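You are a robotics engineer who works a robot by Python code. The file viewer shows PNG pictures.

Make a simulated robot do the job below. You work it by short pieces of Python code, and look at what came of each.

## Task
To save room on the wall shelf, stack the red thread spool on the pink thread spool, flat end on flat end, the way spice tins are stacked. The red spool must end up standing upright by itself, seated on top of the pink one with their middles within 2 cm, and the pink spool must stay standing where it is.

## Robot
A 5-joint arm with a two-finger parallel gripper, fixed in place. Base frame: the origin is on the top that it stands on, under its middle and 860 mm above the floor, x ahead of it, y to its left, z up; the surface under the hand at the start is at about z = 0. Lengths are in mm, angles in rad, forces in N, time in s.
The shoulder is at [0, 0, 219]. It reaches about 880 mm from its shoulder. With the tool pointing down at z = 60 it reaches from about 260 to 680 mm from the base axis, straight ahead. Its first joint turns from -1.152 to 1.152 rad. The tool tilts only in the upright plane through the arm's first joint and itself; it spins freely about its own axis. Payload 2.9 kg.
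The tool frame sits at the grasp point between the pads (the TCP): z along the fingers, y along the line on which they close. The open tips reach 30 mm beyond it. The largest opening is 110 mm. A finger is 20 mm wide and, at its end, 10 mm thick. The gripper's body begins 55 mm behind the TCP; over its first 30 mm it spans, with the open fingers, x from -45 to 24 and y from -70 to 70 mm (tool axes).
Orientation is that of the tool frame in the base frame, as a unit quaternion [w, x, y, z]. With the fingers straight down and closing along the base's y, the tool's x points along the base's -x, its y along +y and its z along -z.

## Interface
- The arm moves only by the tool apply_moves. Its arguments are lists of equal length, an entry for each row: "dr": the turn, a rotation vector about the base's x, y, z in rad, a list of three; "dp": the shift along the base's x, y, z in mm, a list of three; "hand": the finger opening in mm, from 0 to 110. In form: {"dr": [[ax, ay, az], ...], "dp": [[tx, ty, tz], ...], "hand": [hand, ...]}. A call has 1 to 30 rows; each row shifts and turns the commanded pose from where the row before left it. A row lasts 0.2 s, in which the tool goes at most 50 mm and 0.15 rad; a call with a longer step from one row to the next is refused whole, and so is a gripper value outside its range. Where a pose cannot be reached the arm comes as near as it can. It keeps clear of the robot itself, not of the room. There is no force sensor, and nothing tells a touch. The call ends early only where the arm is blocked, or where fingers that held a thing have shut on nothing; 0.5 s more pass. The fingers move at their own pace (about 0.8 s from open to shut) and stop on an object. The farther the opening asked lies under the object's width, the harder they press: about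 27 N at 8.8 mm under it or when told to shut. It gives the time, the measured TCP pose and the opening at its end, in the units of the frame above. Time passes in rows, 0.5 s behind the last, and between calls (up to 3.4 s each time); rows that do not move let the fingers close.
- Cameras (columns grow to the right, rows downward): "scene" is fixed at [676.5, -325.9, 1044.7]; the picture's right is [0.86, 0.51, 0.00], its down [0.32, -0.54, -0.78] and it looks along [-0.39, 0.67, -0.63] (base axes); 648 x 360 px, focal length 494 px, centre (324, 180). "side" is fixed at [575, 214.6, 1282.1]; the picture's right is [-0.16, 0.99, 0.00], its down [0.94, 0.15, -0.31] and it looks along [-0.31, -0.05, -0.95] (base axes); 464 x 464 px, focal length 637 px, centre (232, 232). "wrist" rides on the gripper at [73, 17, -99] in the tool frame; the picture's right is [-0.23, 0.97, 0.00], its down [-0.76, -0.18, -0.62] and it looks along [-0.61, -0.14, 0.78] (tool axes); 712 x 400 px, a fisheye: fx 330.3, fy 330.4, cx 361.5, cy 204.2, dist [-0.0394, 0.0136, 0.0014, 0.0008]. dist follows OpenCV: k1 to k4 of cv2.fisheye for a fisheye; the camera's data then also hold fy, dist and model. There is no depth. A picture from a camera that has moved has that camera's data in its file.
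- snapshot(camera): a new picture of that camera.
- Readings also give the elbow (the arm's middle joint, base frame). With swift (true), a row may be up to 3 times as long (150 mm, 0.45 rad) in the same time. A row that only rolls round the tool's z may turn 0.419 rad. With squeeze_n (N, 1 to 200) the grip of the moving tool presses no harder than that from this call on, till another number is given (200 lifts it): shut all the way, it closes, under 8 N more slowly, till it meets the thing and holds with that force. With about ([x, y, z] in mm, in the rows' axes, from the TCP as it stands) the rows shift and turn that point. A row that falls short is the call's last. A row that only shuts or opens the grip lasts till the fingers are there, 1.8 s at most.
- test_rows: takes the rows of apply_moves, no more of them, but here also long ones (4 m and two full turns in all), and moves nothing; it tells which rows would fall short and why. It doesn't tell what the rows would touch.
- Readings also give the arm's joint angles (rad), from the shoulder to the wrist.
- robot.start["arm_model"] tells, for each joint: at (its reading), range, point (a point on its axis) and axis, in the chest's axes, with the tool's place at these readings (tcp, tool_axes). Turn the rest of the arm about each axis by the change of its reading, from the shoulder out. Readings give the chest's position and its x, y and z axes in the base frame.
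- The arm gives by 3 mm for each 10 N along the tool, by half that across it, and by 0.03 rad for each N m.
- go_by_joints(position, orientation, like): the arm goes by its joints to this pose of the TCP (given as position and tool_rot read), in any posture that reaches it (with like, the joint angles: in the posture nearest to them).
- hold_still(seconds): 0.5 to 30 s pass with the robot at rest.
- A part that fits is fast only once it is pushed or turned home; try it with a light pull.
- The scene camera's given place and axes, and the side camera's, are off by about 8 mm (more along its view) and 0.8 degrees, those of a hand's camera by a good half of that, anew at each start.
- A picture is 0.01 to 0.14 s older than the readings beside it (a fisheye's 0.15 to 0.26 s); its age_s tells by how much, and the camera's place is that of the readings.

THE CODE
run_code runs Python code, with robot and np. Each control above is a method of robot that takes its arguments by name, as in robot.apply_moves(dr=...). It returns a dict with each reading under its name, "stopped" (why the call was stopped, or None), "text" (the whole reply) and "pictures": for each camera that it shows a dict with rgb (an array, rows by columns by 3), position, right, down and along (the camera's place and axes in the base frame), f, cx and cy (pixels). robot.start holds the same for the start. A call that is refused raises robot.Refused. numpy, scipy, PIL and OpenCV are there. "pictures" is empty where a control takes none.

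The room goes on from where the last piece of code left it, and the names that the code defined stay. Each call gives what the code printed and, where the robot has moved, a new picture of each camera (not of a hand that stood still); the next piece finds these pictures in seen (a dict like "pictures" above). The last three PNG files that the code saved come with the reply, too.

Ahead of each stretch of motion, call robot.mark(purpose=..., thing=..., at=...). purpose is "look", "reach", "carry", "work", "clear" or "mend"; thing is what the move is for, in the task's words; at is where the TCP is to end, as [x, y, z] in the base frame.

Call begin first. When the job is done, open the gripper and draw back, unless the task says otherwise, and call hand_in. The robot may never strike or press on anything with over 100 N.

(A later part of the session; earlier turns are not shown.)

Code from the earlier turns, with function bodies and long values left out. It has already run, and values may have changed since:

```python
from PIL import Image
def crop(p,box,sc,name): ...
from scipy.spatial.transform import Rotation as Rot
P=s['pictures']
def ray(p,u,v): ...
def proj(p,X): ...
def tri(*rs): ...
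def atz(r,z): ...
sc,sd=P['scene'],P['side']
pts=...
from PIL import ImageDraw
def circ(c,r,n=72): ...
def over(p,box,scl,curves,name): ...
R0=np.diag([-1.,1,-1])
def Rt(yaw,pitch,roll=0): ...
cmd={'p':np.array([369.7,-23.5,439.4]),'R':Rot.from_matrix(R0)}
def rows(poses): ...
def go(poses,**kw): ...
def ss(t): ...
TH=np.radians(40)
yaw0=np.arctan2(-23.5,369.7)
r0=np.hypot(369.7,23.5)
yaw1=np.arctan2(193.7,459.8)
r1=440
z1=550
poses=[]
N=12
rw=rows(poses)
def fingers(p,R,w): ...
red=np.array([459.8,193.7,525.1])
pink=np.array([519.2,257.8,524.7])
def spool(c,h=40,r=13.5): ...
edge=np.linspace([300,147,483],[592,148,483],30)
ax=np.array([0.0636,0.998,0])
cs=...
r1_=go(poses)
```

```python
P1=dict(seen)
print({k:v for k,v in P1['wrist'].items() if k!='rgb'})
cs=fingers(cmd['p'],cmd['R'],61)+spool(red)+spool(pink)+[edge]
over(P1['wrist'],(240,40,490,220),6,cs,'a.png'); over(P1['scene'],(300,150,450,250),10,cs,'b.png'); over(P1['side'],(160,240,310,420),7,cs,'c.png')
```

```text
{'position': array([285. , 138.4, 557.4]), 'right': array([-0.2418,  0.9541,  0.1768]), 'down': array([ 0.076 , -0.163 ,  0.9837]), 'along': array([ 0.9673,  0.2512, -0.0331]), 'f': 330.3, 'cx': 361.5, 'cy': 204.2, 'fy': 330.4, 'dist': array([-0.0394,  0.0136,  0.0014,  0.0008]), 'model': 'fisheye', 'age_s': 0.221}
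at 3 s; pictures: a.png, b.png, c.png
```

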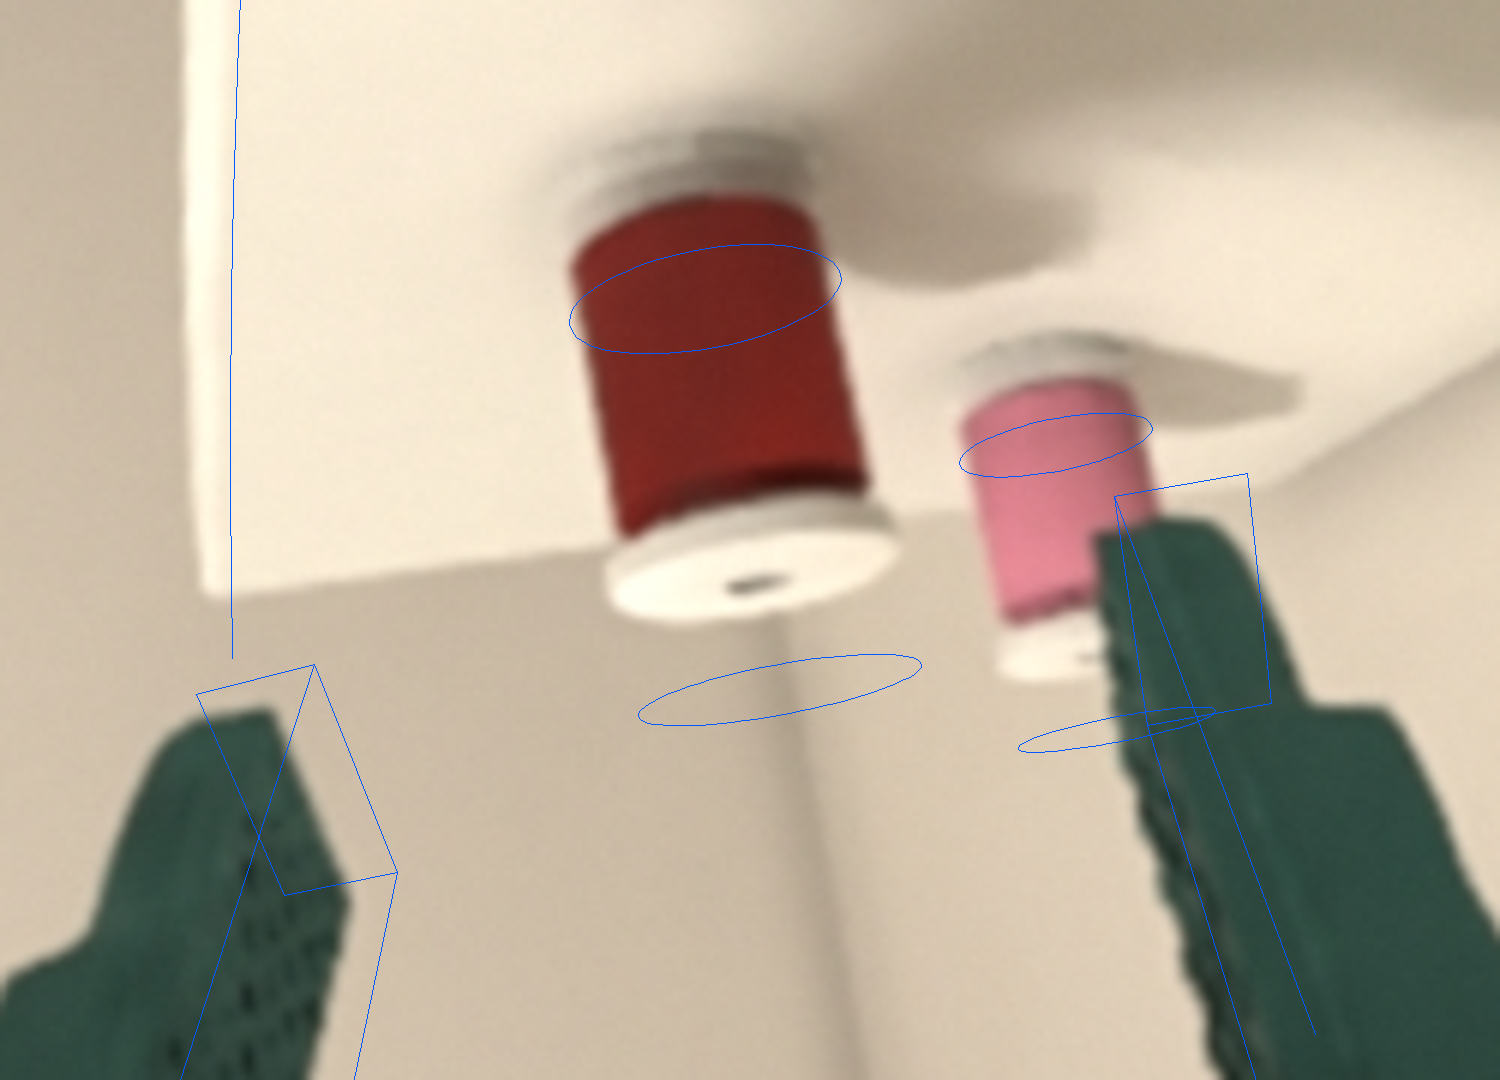

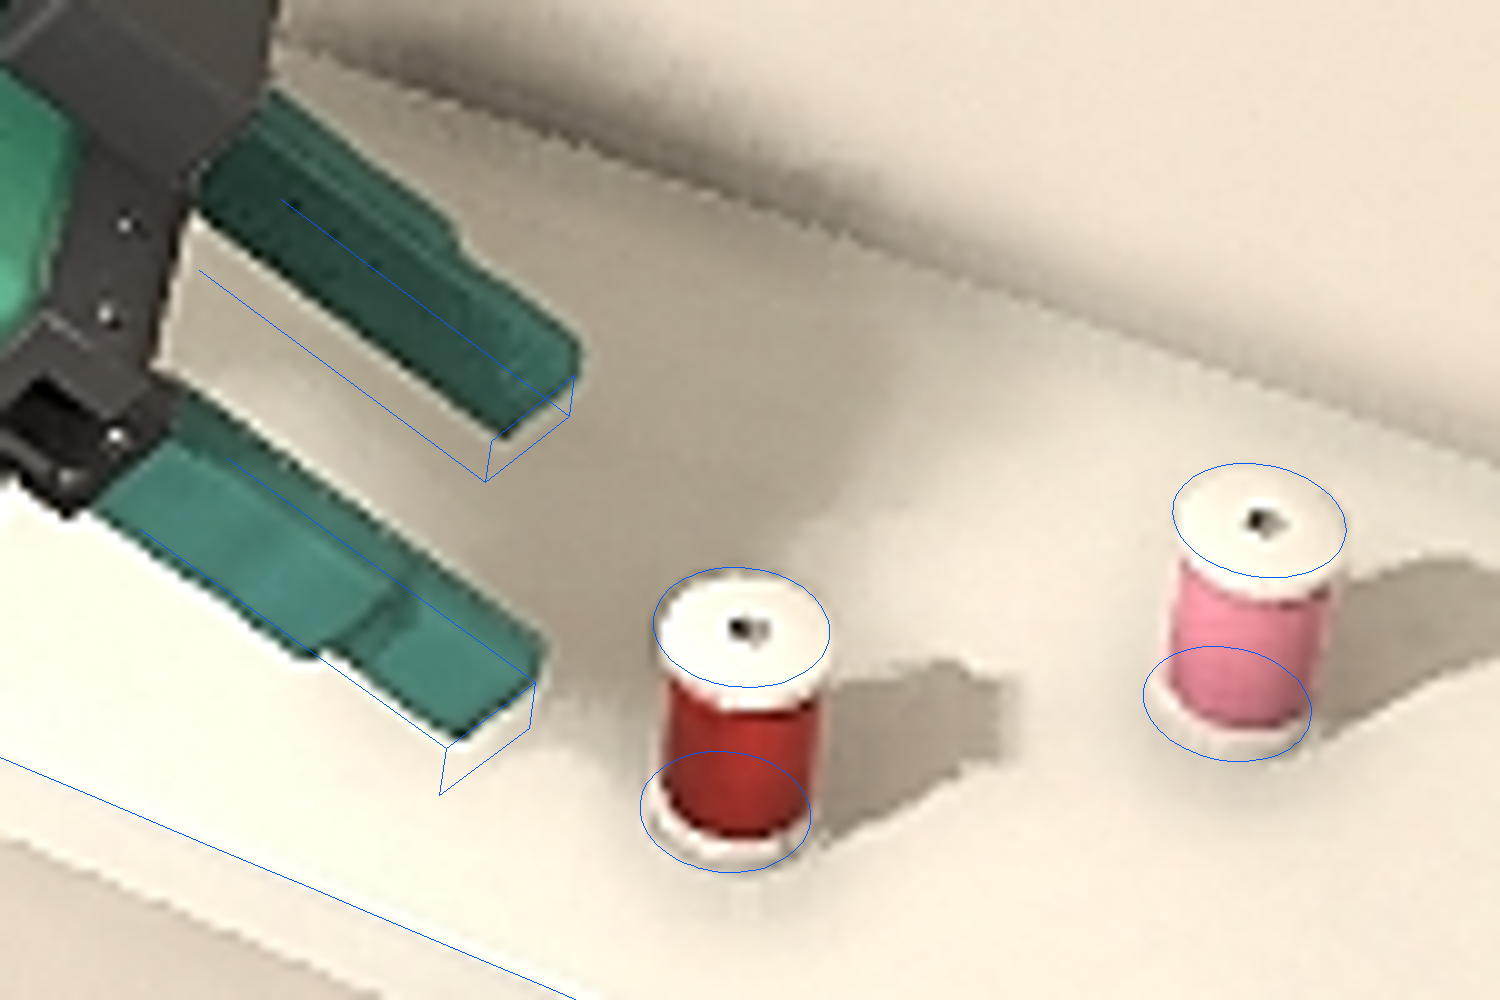

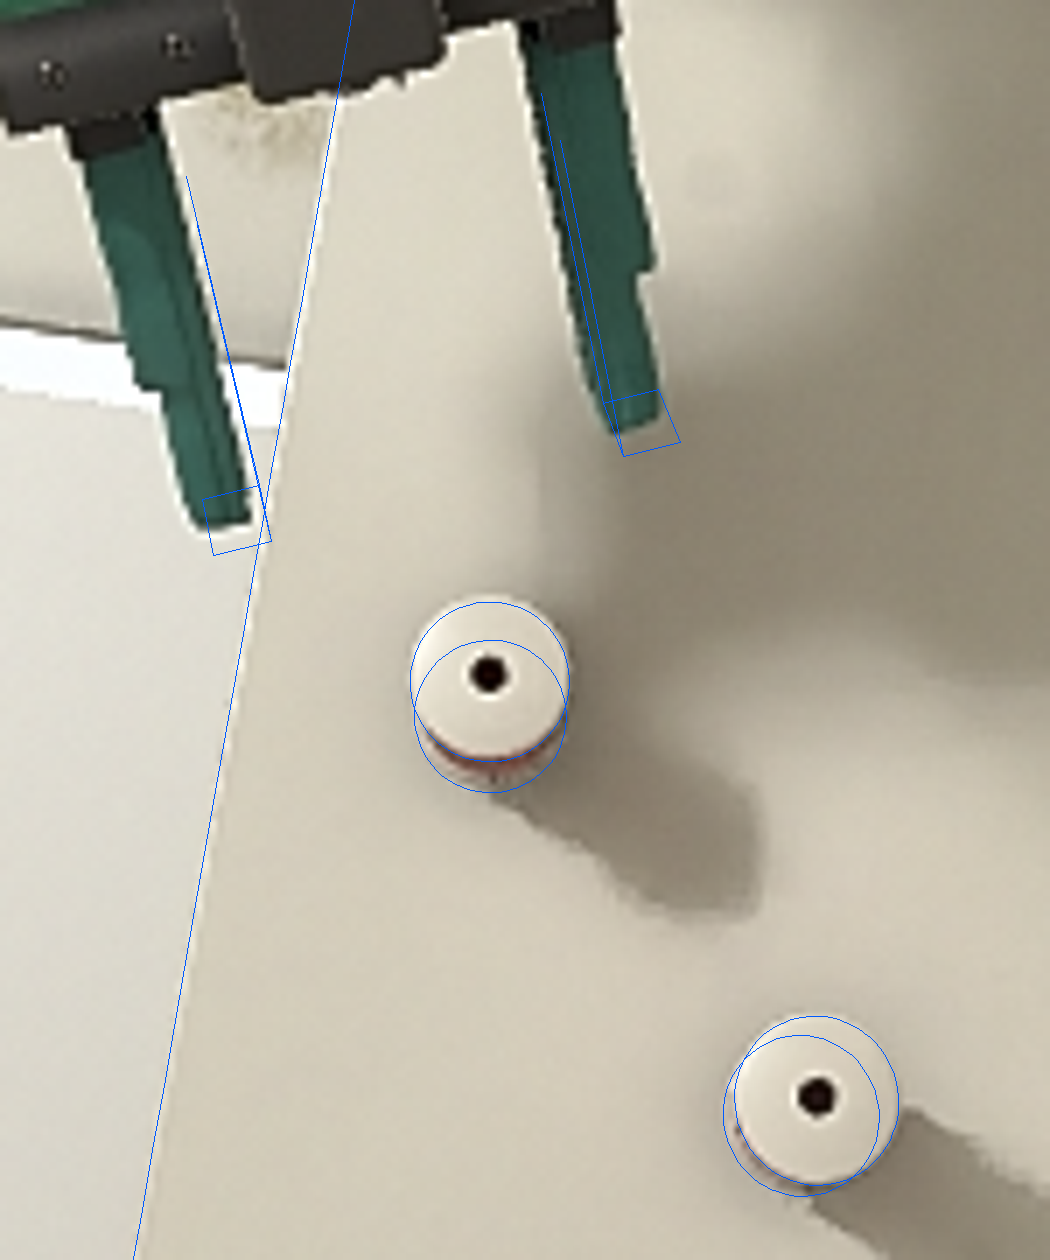

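```python
from scipy.optimize import least_squares
T0=(np.array([369.7,-23.5,439.4]),Rot.from_matrix(R0)); T1=(cmd['p'].copy(),cmd['R'])
def q2R(q): return Rot.from_quat([q[1],q[2],q[3],q[0]])
# wrist camera in tool frame
w=P1['wrist']; Rr=q2R(r1_['tool_rot'])
wc_p=Rr.inv().apply(w['position']-np.array(r1_['position'])); wc_R=Rr.inv().apply(np.array([w['right'],w['down'],w['along']]))
print(wc_p,wc_R)
def cam(name,x,T=None):
    if name=='wrist':
        d=x[12:18]; A=T[1].apply(Rot.from_rotvec(d[3:]).apply(wc_R)); c=dict(w); c['position']=T[0]+T[1].apply(wc_p+d[:3])
    else:
        b=P[name]; d=x[0:6] if name=='scene' else x[6:12]
        A=Rot.from_rotvec(d[3:]).apply(np.array([b['right'],b['down'],b['along']])); c=dict(b); c['position']=b['position']+d[:3]
    c['right'],c['down'],c['along']=A; return c
fobs=[('wrist',T1,1,-30.3,(240+272/6,40+707/6)),('wrist',T1,-1,-30.3,(240+352/6,40+900/6)),('wrist',T1,1,30.3,(240+1092/6,40+535/6)),
('wrist',T0,1,-55,(479/2,339/2)),('wrist',T0,-1,-55,(509/2,399/2)),('wrist',T0,1,55,(951/2,240/2)),('wrist',T0,-1,55,(954/2,311/2)),
('scene',T1,1,30.3,(350.3,194)),('scene',T1,-1,30.3,(358,187.8)),('scene',T1,1,-38.3,(345.8,224.1)),('scene',T1,-1,-38.3,(353.8,217.8)),
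('side',T1,-1,-30.3,(160+252/7,240+520/7)),('side',T1,-1,30.3,(160+612/7,240+435/7))]
pobs={'red':[('scene',None,pts['red'][0]),('side',None,pts['red'][1]),('wrist',T1,(240+757/6,40+584/6))],
'pink':[('scene',None,pts['pink'][0]),('side',None,pts['pink'][1]),('wrist',T1,(240+1098/6,40+655/6))],
'corner':[('scene',None,(1329/3,857/3)),('side',None,(525/3,1346/3)),('wrist',T1,(240+222/6,40+597/6))],
'd1':[('scene',None,(804/3,509/3)),('side',None,(868/3,513/3))],
'd2':[('scene',None,(848/3,529/3)),('side',None,(852/3,583/3))],
'd3':[('scene',None,(894/3,551/3)),('side',None,(925/3,634/3))]}
del pobs['d1']; del pobs['d2']
pobs['d3']=[('scene',None,(906/3,507/3)),('side',None,(925/3,634/3))]
pobs['d4']=[('scene',None,(816/3,470/3)),('side',None,(952/3,492/3))]
pobs['d5']=[('scene',None,(832/3,571/3)),('side',None,(766/3,601/3))]
def solve():
    names=list(pobs)
    x0=np.zeros(21); x0[18:21]=[9.5,30,0]
    x0=np.concatenate([x0]+[tri(*[ray(cam(c,x0,T),*uv) for c,T,uv in pobs[n]])[0] for n in names])
    def res(x):
        r=[x[0:3]/6,x[3:6]/0.01,x[6:9]/6,x[9:12]/0.01,x[12:15]/3,x[15:18]/0.006,[(x[18]-9.5)/0.7,(x[19]-30)/1,x[20]/0.7]]
        for c,T,sx,y,uv in fobs:
            r.append((proj(cam(c,x,T),T[0]+T[1].apply([sx*x[18],y+np.sign(y)*x[20],x[19]]))-uv)/(1.2 if c=='wrist' else 0.7))
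        for i,n in enumerate(names):
            for c,T,uv in pobs[n]: r.append((proj(cam(c,x,T),x[21+3*i:24+3*i])-uv)/((1.2 if c=='wrist' else 0.3)*(2.5 if n=='corner' else 1)))
        r.append([(x[23]-x[26])/0.5])
        return np.concatenate(r)
    o=least_squares(res,x0,x_scale='jac'); sdv=np.sqrt(np.diag(np.linalg.inv(o.jac.T@o.jac)))
    print(o.x[:21].round(3)); print(o.fun.round(1))
    out={}
    for i,n in enumerate(names): out[n]=o.x[21+3*i:24+3*i]; print(n,out[n].round(1),sdv[21+3*i:24+3*i].round(1))
    return o.x,out
np.set_printoptions(suppress=True,linewidth=160)
X,O=solve(); red,pink=O['red'],O['pink']
def camimg(n,pics,T): c=cam(n,X,T); c['rgb']=pics[n]['rgb']; return c
cs=fingers(*T1,61)+spool(red)+spool(pink)
over(camimg('wrist',P1,T1),(240,40,490,220),6,cs,'a.png'); over(camimg('scene',P1,T1),(300,150,450,250),10,cs,'b.png')
```

```text
[  73.59571528   17.02881883 -100.87710355] [[-2.27090009e-01  9.73889975e-01  8.57422772e-04]
 [-7.61069377e-01 -1.76891726e-01 -6.24094072e-01]
 [-6.07583166e-01 -1.42440387e-01  7.81293653e-01]]
[ 4.393 -5.596  2.894 -0.006  0.001  0.003 -0.233  0.902 -6.801  0.002 -0.001 -0.001  0.717  2.42   2.969 -0.003 -0.001  0.001  9.297 29.557  0.607]
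[ 0.7 -0.9  0.5 -0.6  0.1  0.3 -0.   0.2 -1.1  0.2 -0.1 -0.1  0.2  0.8  1.  -0.5 -0.2  0.2 -0.3 -0.4  0.9  0.3 -0.1  0.3 -0.2 -0.6 -0.  -0.  -0.1  0.  -0.3
  0.1 -0.   0.4  0.1 -0.3 -0.5 -0.2 -0.3 -0.2 -0.3  0.2 -0.  -0.4  0.6 -0.5  0.2 -0.   0.2  0.2 -0.  -0.3  0.1  0.3  0.4  0.2 -0.3  0.1  0.7  0.5 -0.  -0.1
 -0.4 -0.1 -0.3 -0.7 -0.3  0.1  0.5  0.1  0.  -0.  -0.   0.3  0.1 -0.  -0.3  0.1]
red [458.6 196.2 512.8] [0.9 0.6 0.9]
pink [519.  260.9 512.8] [1.1 0.8 0.9]
corner [594.7 151.2 468.7] [1.5 1.2 2. ]
d3 [272.  272.3 475. ] [1.6 1.5 2.4]
d4 [201.1 276.1 474.3] [2.1 1.8 2.9]
d5 [266.7 200.  473.3] [1.5 1.3 2.2]
at 3 s; pictures: a.png, b.png
```

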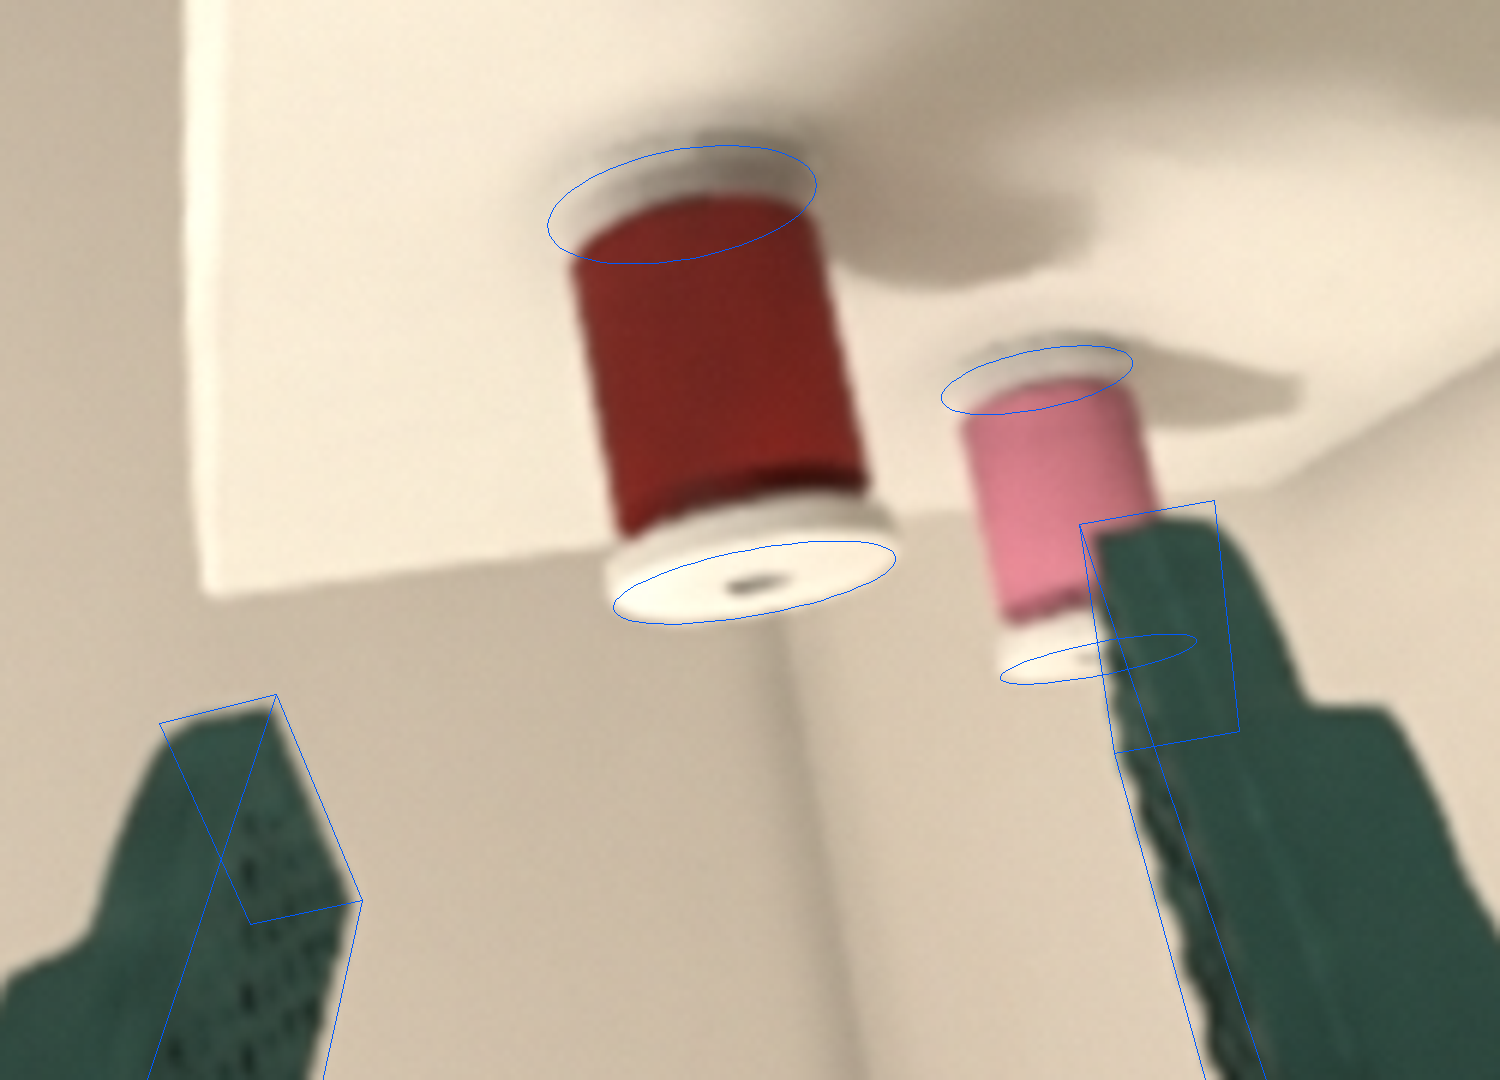

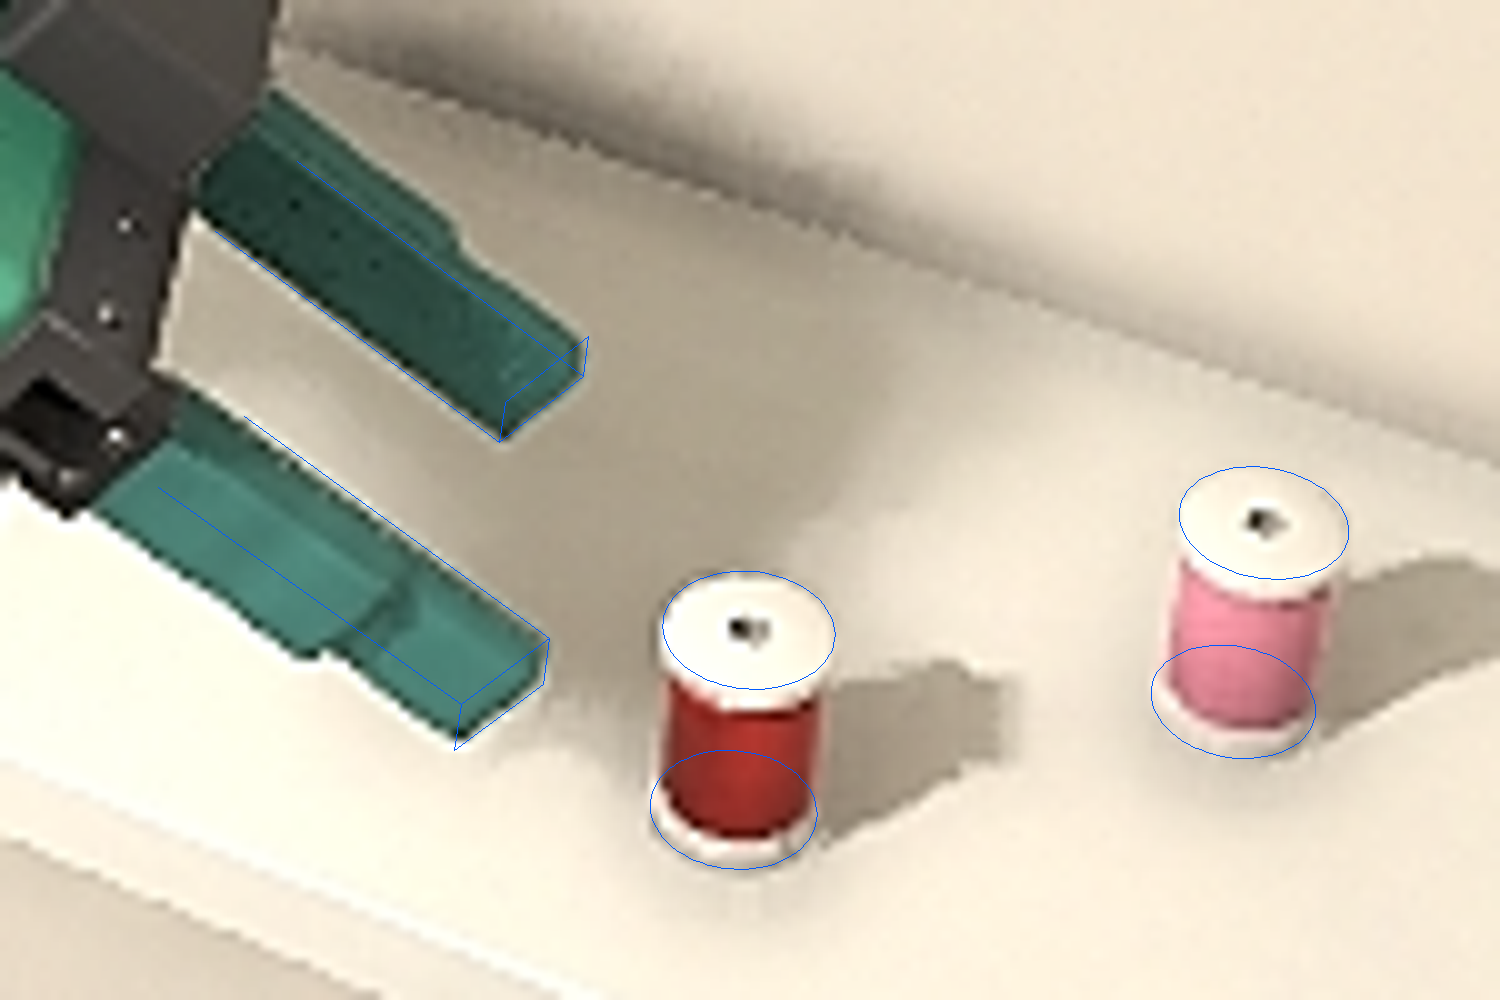

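```python
cw=cam('wrist',X,T1); c0=cw['position']
def box(c,hw=15):
    cs=[]
    for a in (0,-30):
        cs.append(np.array([c['position']+a*c['along']+hw*(i*c['right']+j*c['down']) for i,j in [(1,1),(1,-1),(-1,-1),(-1,1),(1,1)]]))
    return cs
over(camimg('scene',P1,T1),(225,130,315,210),12,box(cw),'a.png')
over(camimg('side',P,T0),(60,140,140,220),12,box(cam('wrist',X,T0)),'b.png')
over(camimg('scene',P,T0),(170,210,250,290),12,box(cam('wrist',X,T0)),'c.png')
D=11
def tcp_for(c,zc):
    y=np.arctan2(c[1],c[0]); R=Rt(y,TH); return np.array([c[0],c[1],zc])-R.apply([0,0,D]),R
G,RG=tcp_for(red,491.3); print(G,cam('wrist',X,(G,RG))['position'])
```

```text
[450.86198243 192.90173528 498.37066371] [330.3398658  162.49004209 504.37777947]
at 3 s; pictures: a.png, b.png, c.png
```

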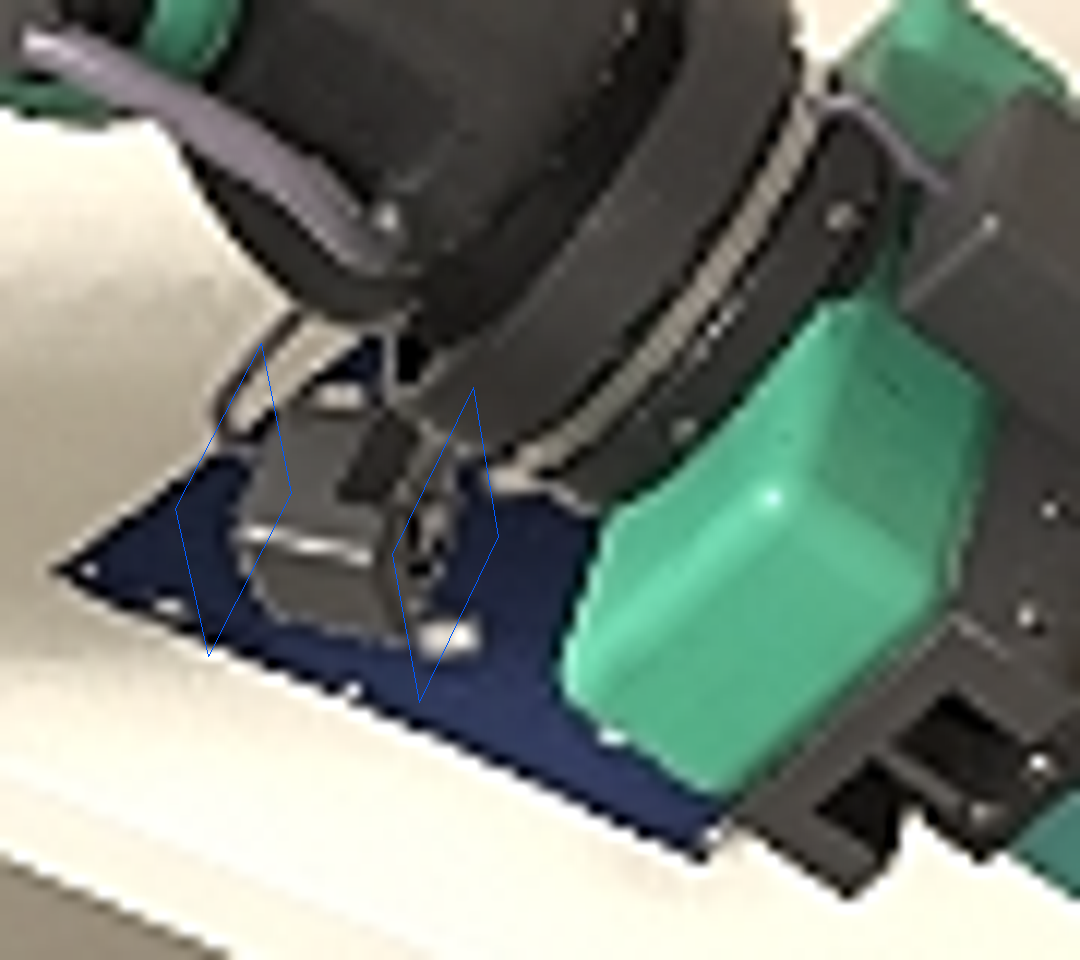

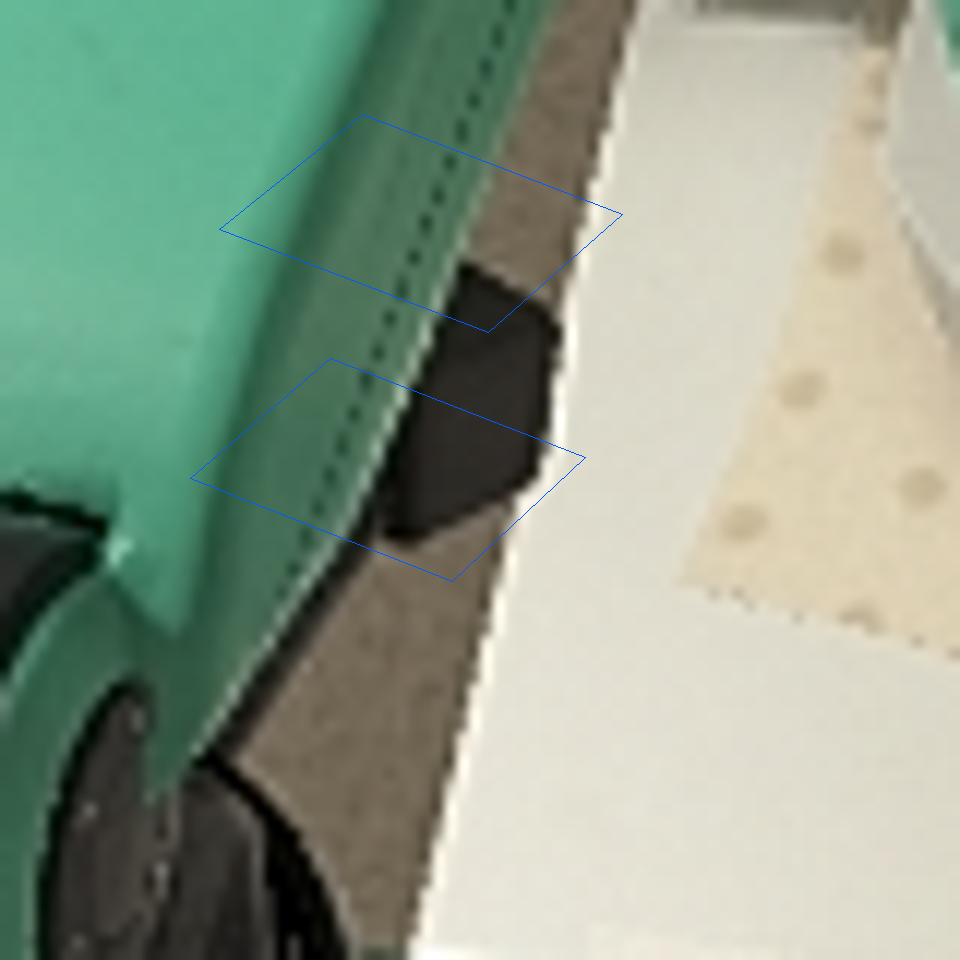

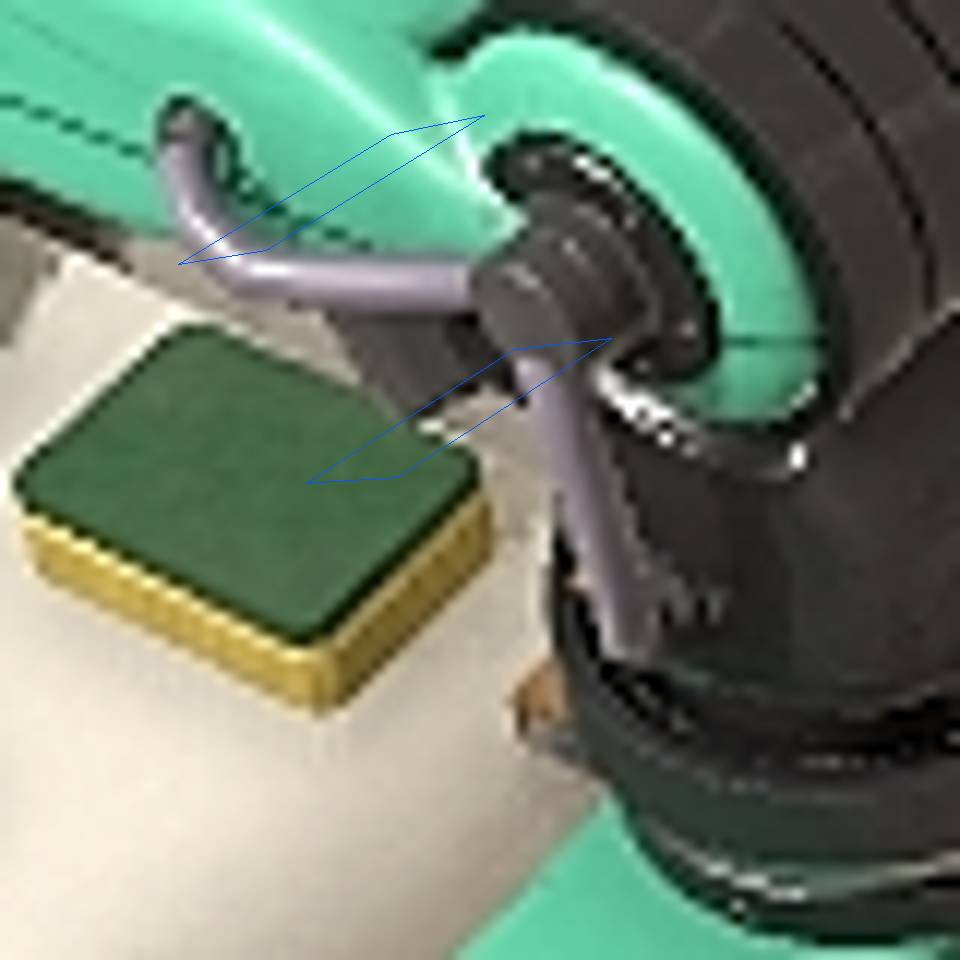

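```python
D=19
G,RG=tcp_for(red,491.5); print(G,G+RG.apply([10,0,30]))
def pose(p,w): return (np.array(p,float),Rt(np.arctan2(p[1],p[0]),TH),w)
def line(p1,n,w0,w1):
    p0=cmd['p'].copy(); return [pose(p0+(p1-p0)*ss(i/n),w0+(w1-w0)*ss(i/n)) for i in range(1,n+1)]
robot.mark(purpose="reach",thing="red thread spool",at=[float(x) for x in G])
r2_=go(line(G,7,60,48))
```

```text
[445.22766618 190.49108762 503.71296458] [460.44666125 197.00254938 476.76889186]
time: 5.2
position: [445.2, 190.5, 502.7]
tool_rot: [0.414, -0.183, 0.887, 0.084]
gripper_width: 46.9
joint angles: [-0.405, -0.096, 0.0, 1.539, 0.0, 0.824, -0.003]
elbow: [-1.2, -3.0, 560.7]
joints allow a turn about the tool's z of: [2.967, -2.967]
chest position: [-1.3, 1.0, 218.5]
chest axes: [[1.0, 0.0, 0.0], [0.0, 1.0, 0.0], [0.0, 0.0, 1.0]] None cmd [445.2 190.5 503.7]
at 5 s; pictures: scene, wrist, side
```

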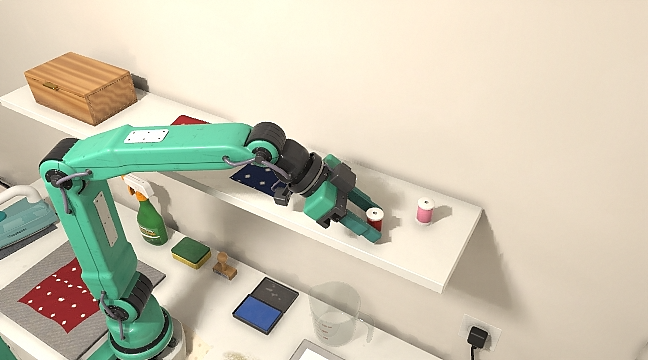

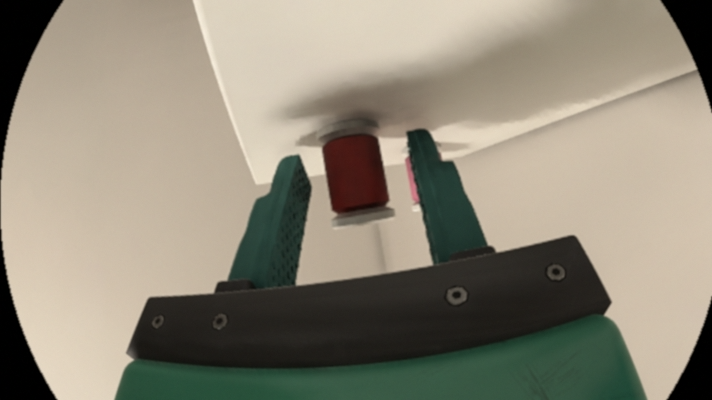

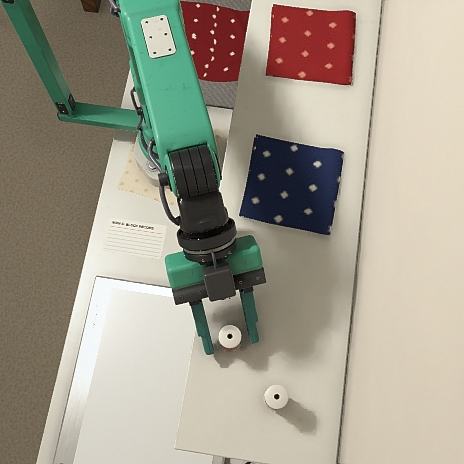

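```python
P2=dict(seen); T2=(cmd['p'].copy(),cmd['R'])
def spool(c,h=41.5,r=14): return [circ(c,r),circ(c-np.array([0,0,h]),r)]
cs=fingers(*T2,48)+spool(red)+spool(pink)
over(camimg('wrist',P2,T2),(250,90,480,260),6,cs,'a.png'); over(camimg('scene',P2,T2),(320,170,450,260),10,cs,'b.png'); over(camimg('side',P2,T2),(180,290,300,420),8,cs,'c.png')
```

```text
at 5 s; pictures: a.png, b.png, c.png
```

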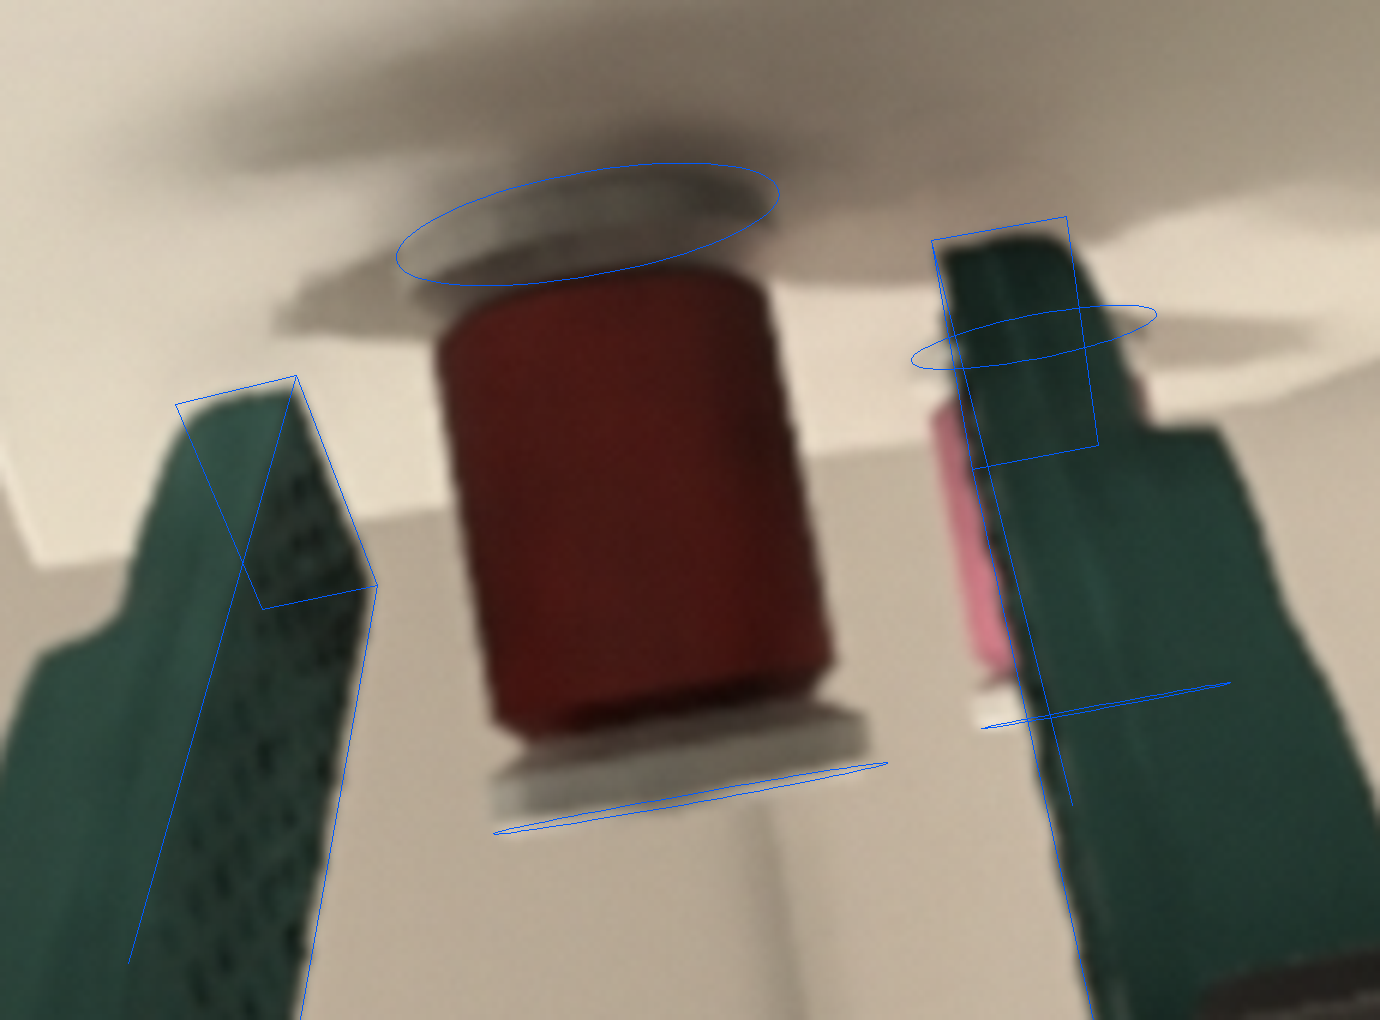

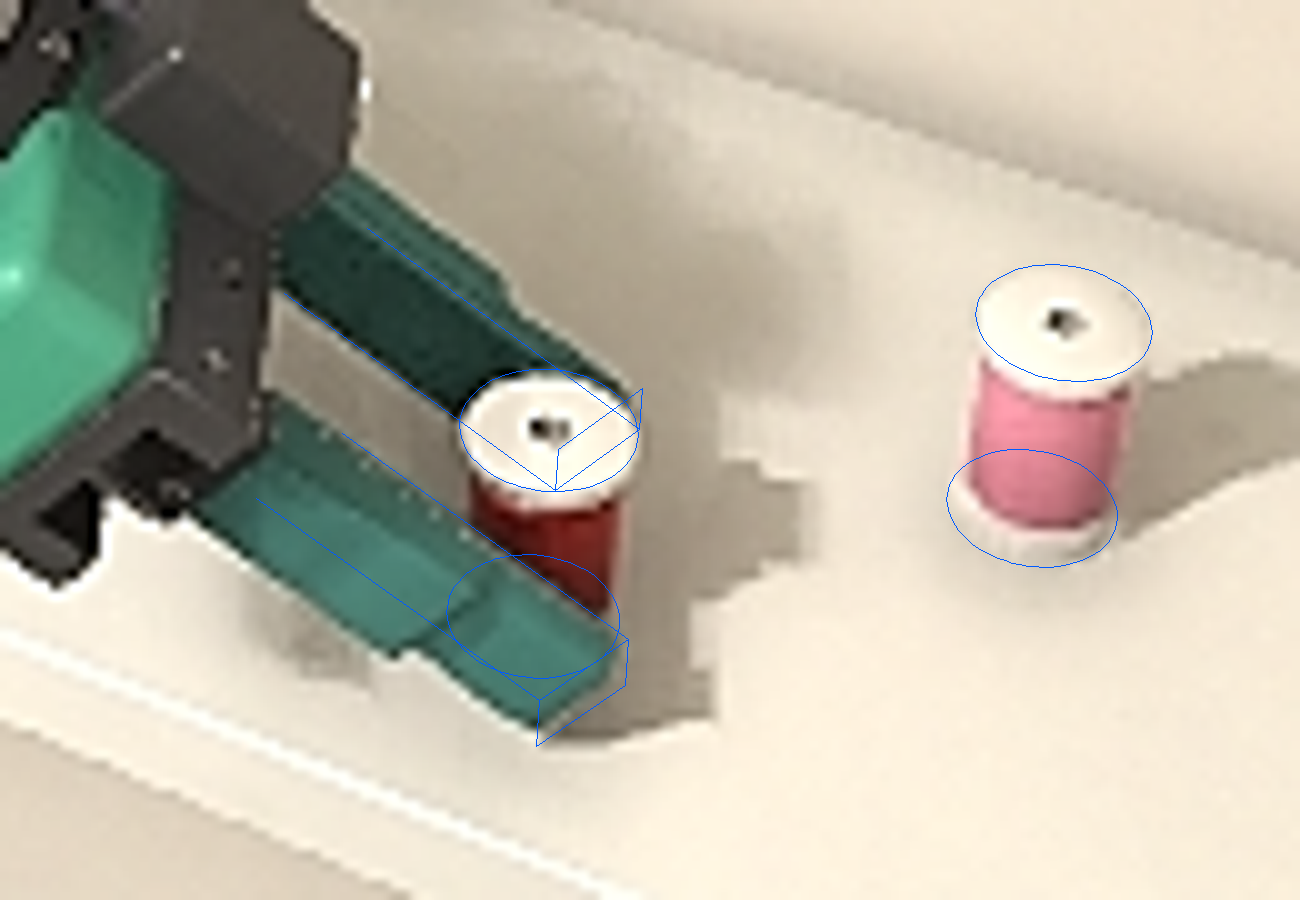

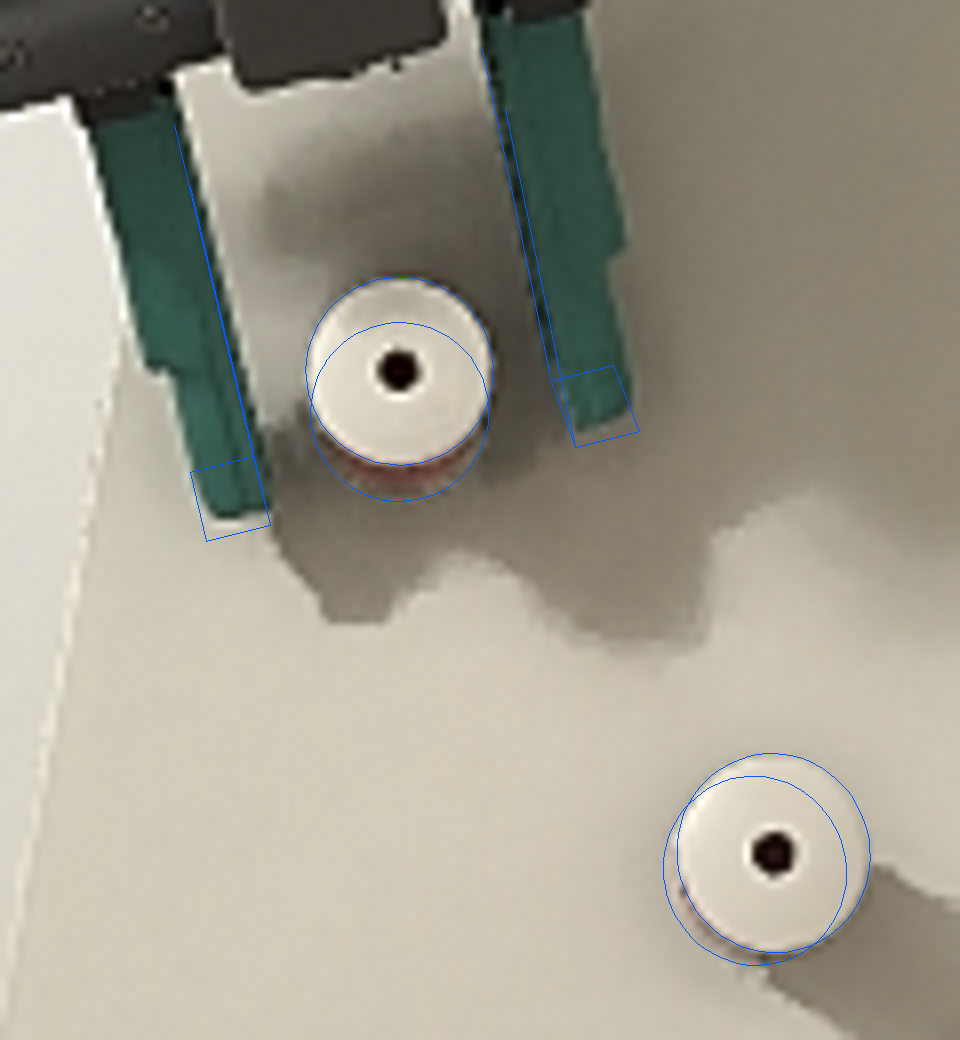

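```python
robot.mark(purpose="reach",thing="red thread spool",at=[float(x) for x in G])
r3_=go([(cmd['p'].copy(),cmd['R'],0)],squeeze_n=15)
P3=r3_['pictures']
cs=fingers(*T2,25)+spool(red,41,13.7)+spool(pink,41,13.7)
over(camimg('wrist',P3,T2),(250,90,480,260),6,cs,'a.png'); over(camimg('scene',P3,T2),(320,170,450,260),10,cs,'b.png'); over(camimg('side',P3,T2),(180,290,300,420),8,cs,'c.png')
```

```text
time: 7.3
position: [445.0, 190.7, 505.0]
tool_rot: [0.417, -0.183, 0.886, 0.085]
gripper_width: 16.4
joint angles: [-0.405, -0.099, 0.0, 1.541, 0.0, 0.819, -0.003]
elbow: [-5.2, -2.1, 559.9]
joints allow a turn about the tool's z of: [2.967, -2.967]
chest position: [-1.3, 1.0, 218.5]
chest axes: [[1.0, 0.0, 0.0], [0.0, 1.0, 0.0], [0.0, 0.0, 1.0]] None cmd [445.2 190.5 503.7]
Traceback (most recent call last):
  File "code11", line 6, in <module>
    over(camimg('wrist',P3,T2),(250,90,480,260),6,cs,'a.png'); over(camimg('scene',P3,T2),(320,170,450,260),10,cs,'b.png'); over(camimg('side',P3,T2),(180,290,300,420),8,cs,'c.png')
         ~~~~~~^^^^^^^^^^^^^^^
  File "code7", line 49, in camimg
    def camimg(n,pics,T): c=cam(n,X,T); c['rgb']=pics[n]['rgb']; return c
                                                 ~~~~^^^
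KeyError: 'wrist'
at 7 s; pictures: scene, wrist, side
```

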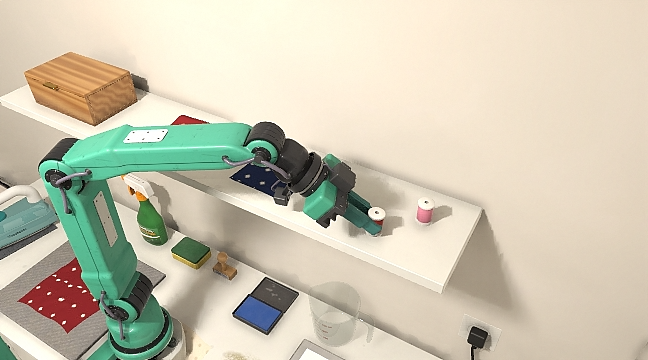

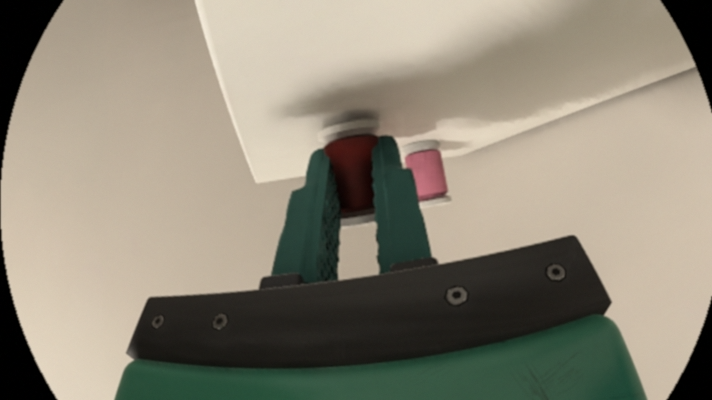

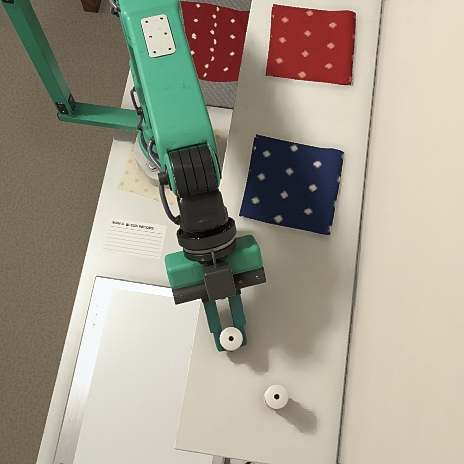

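```python
P3=dict(seen)
cs=fingers(*T2,17)+spool(red,41,13.7)+spool(pink,41,13.7)
over(camimg('wrist',P3,T2),(270,90,470,260),7,cs,'a.png'); over(camimg('scene',P3,T2),(330,180,450,250),12,cs[4:],'b.png'); over(camimg('side',P3,T2),(190,285,270,365),13,cs,'c.png')
```

```text
at 7 s; pictures: a.png, b.png, c.png
```

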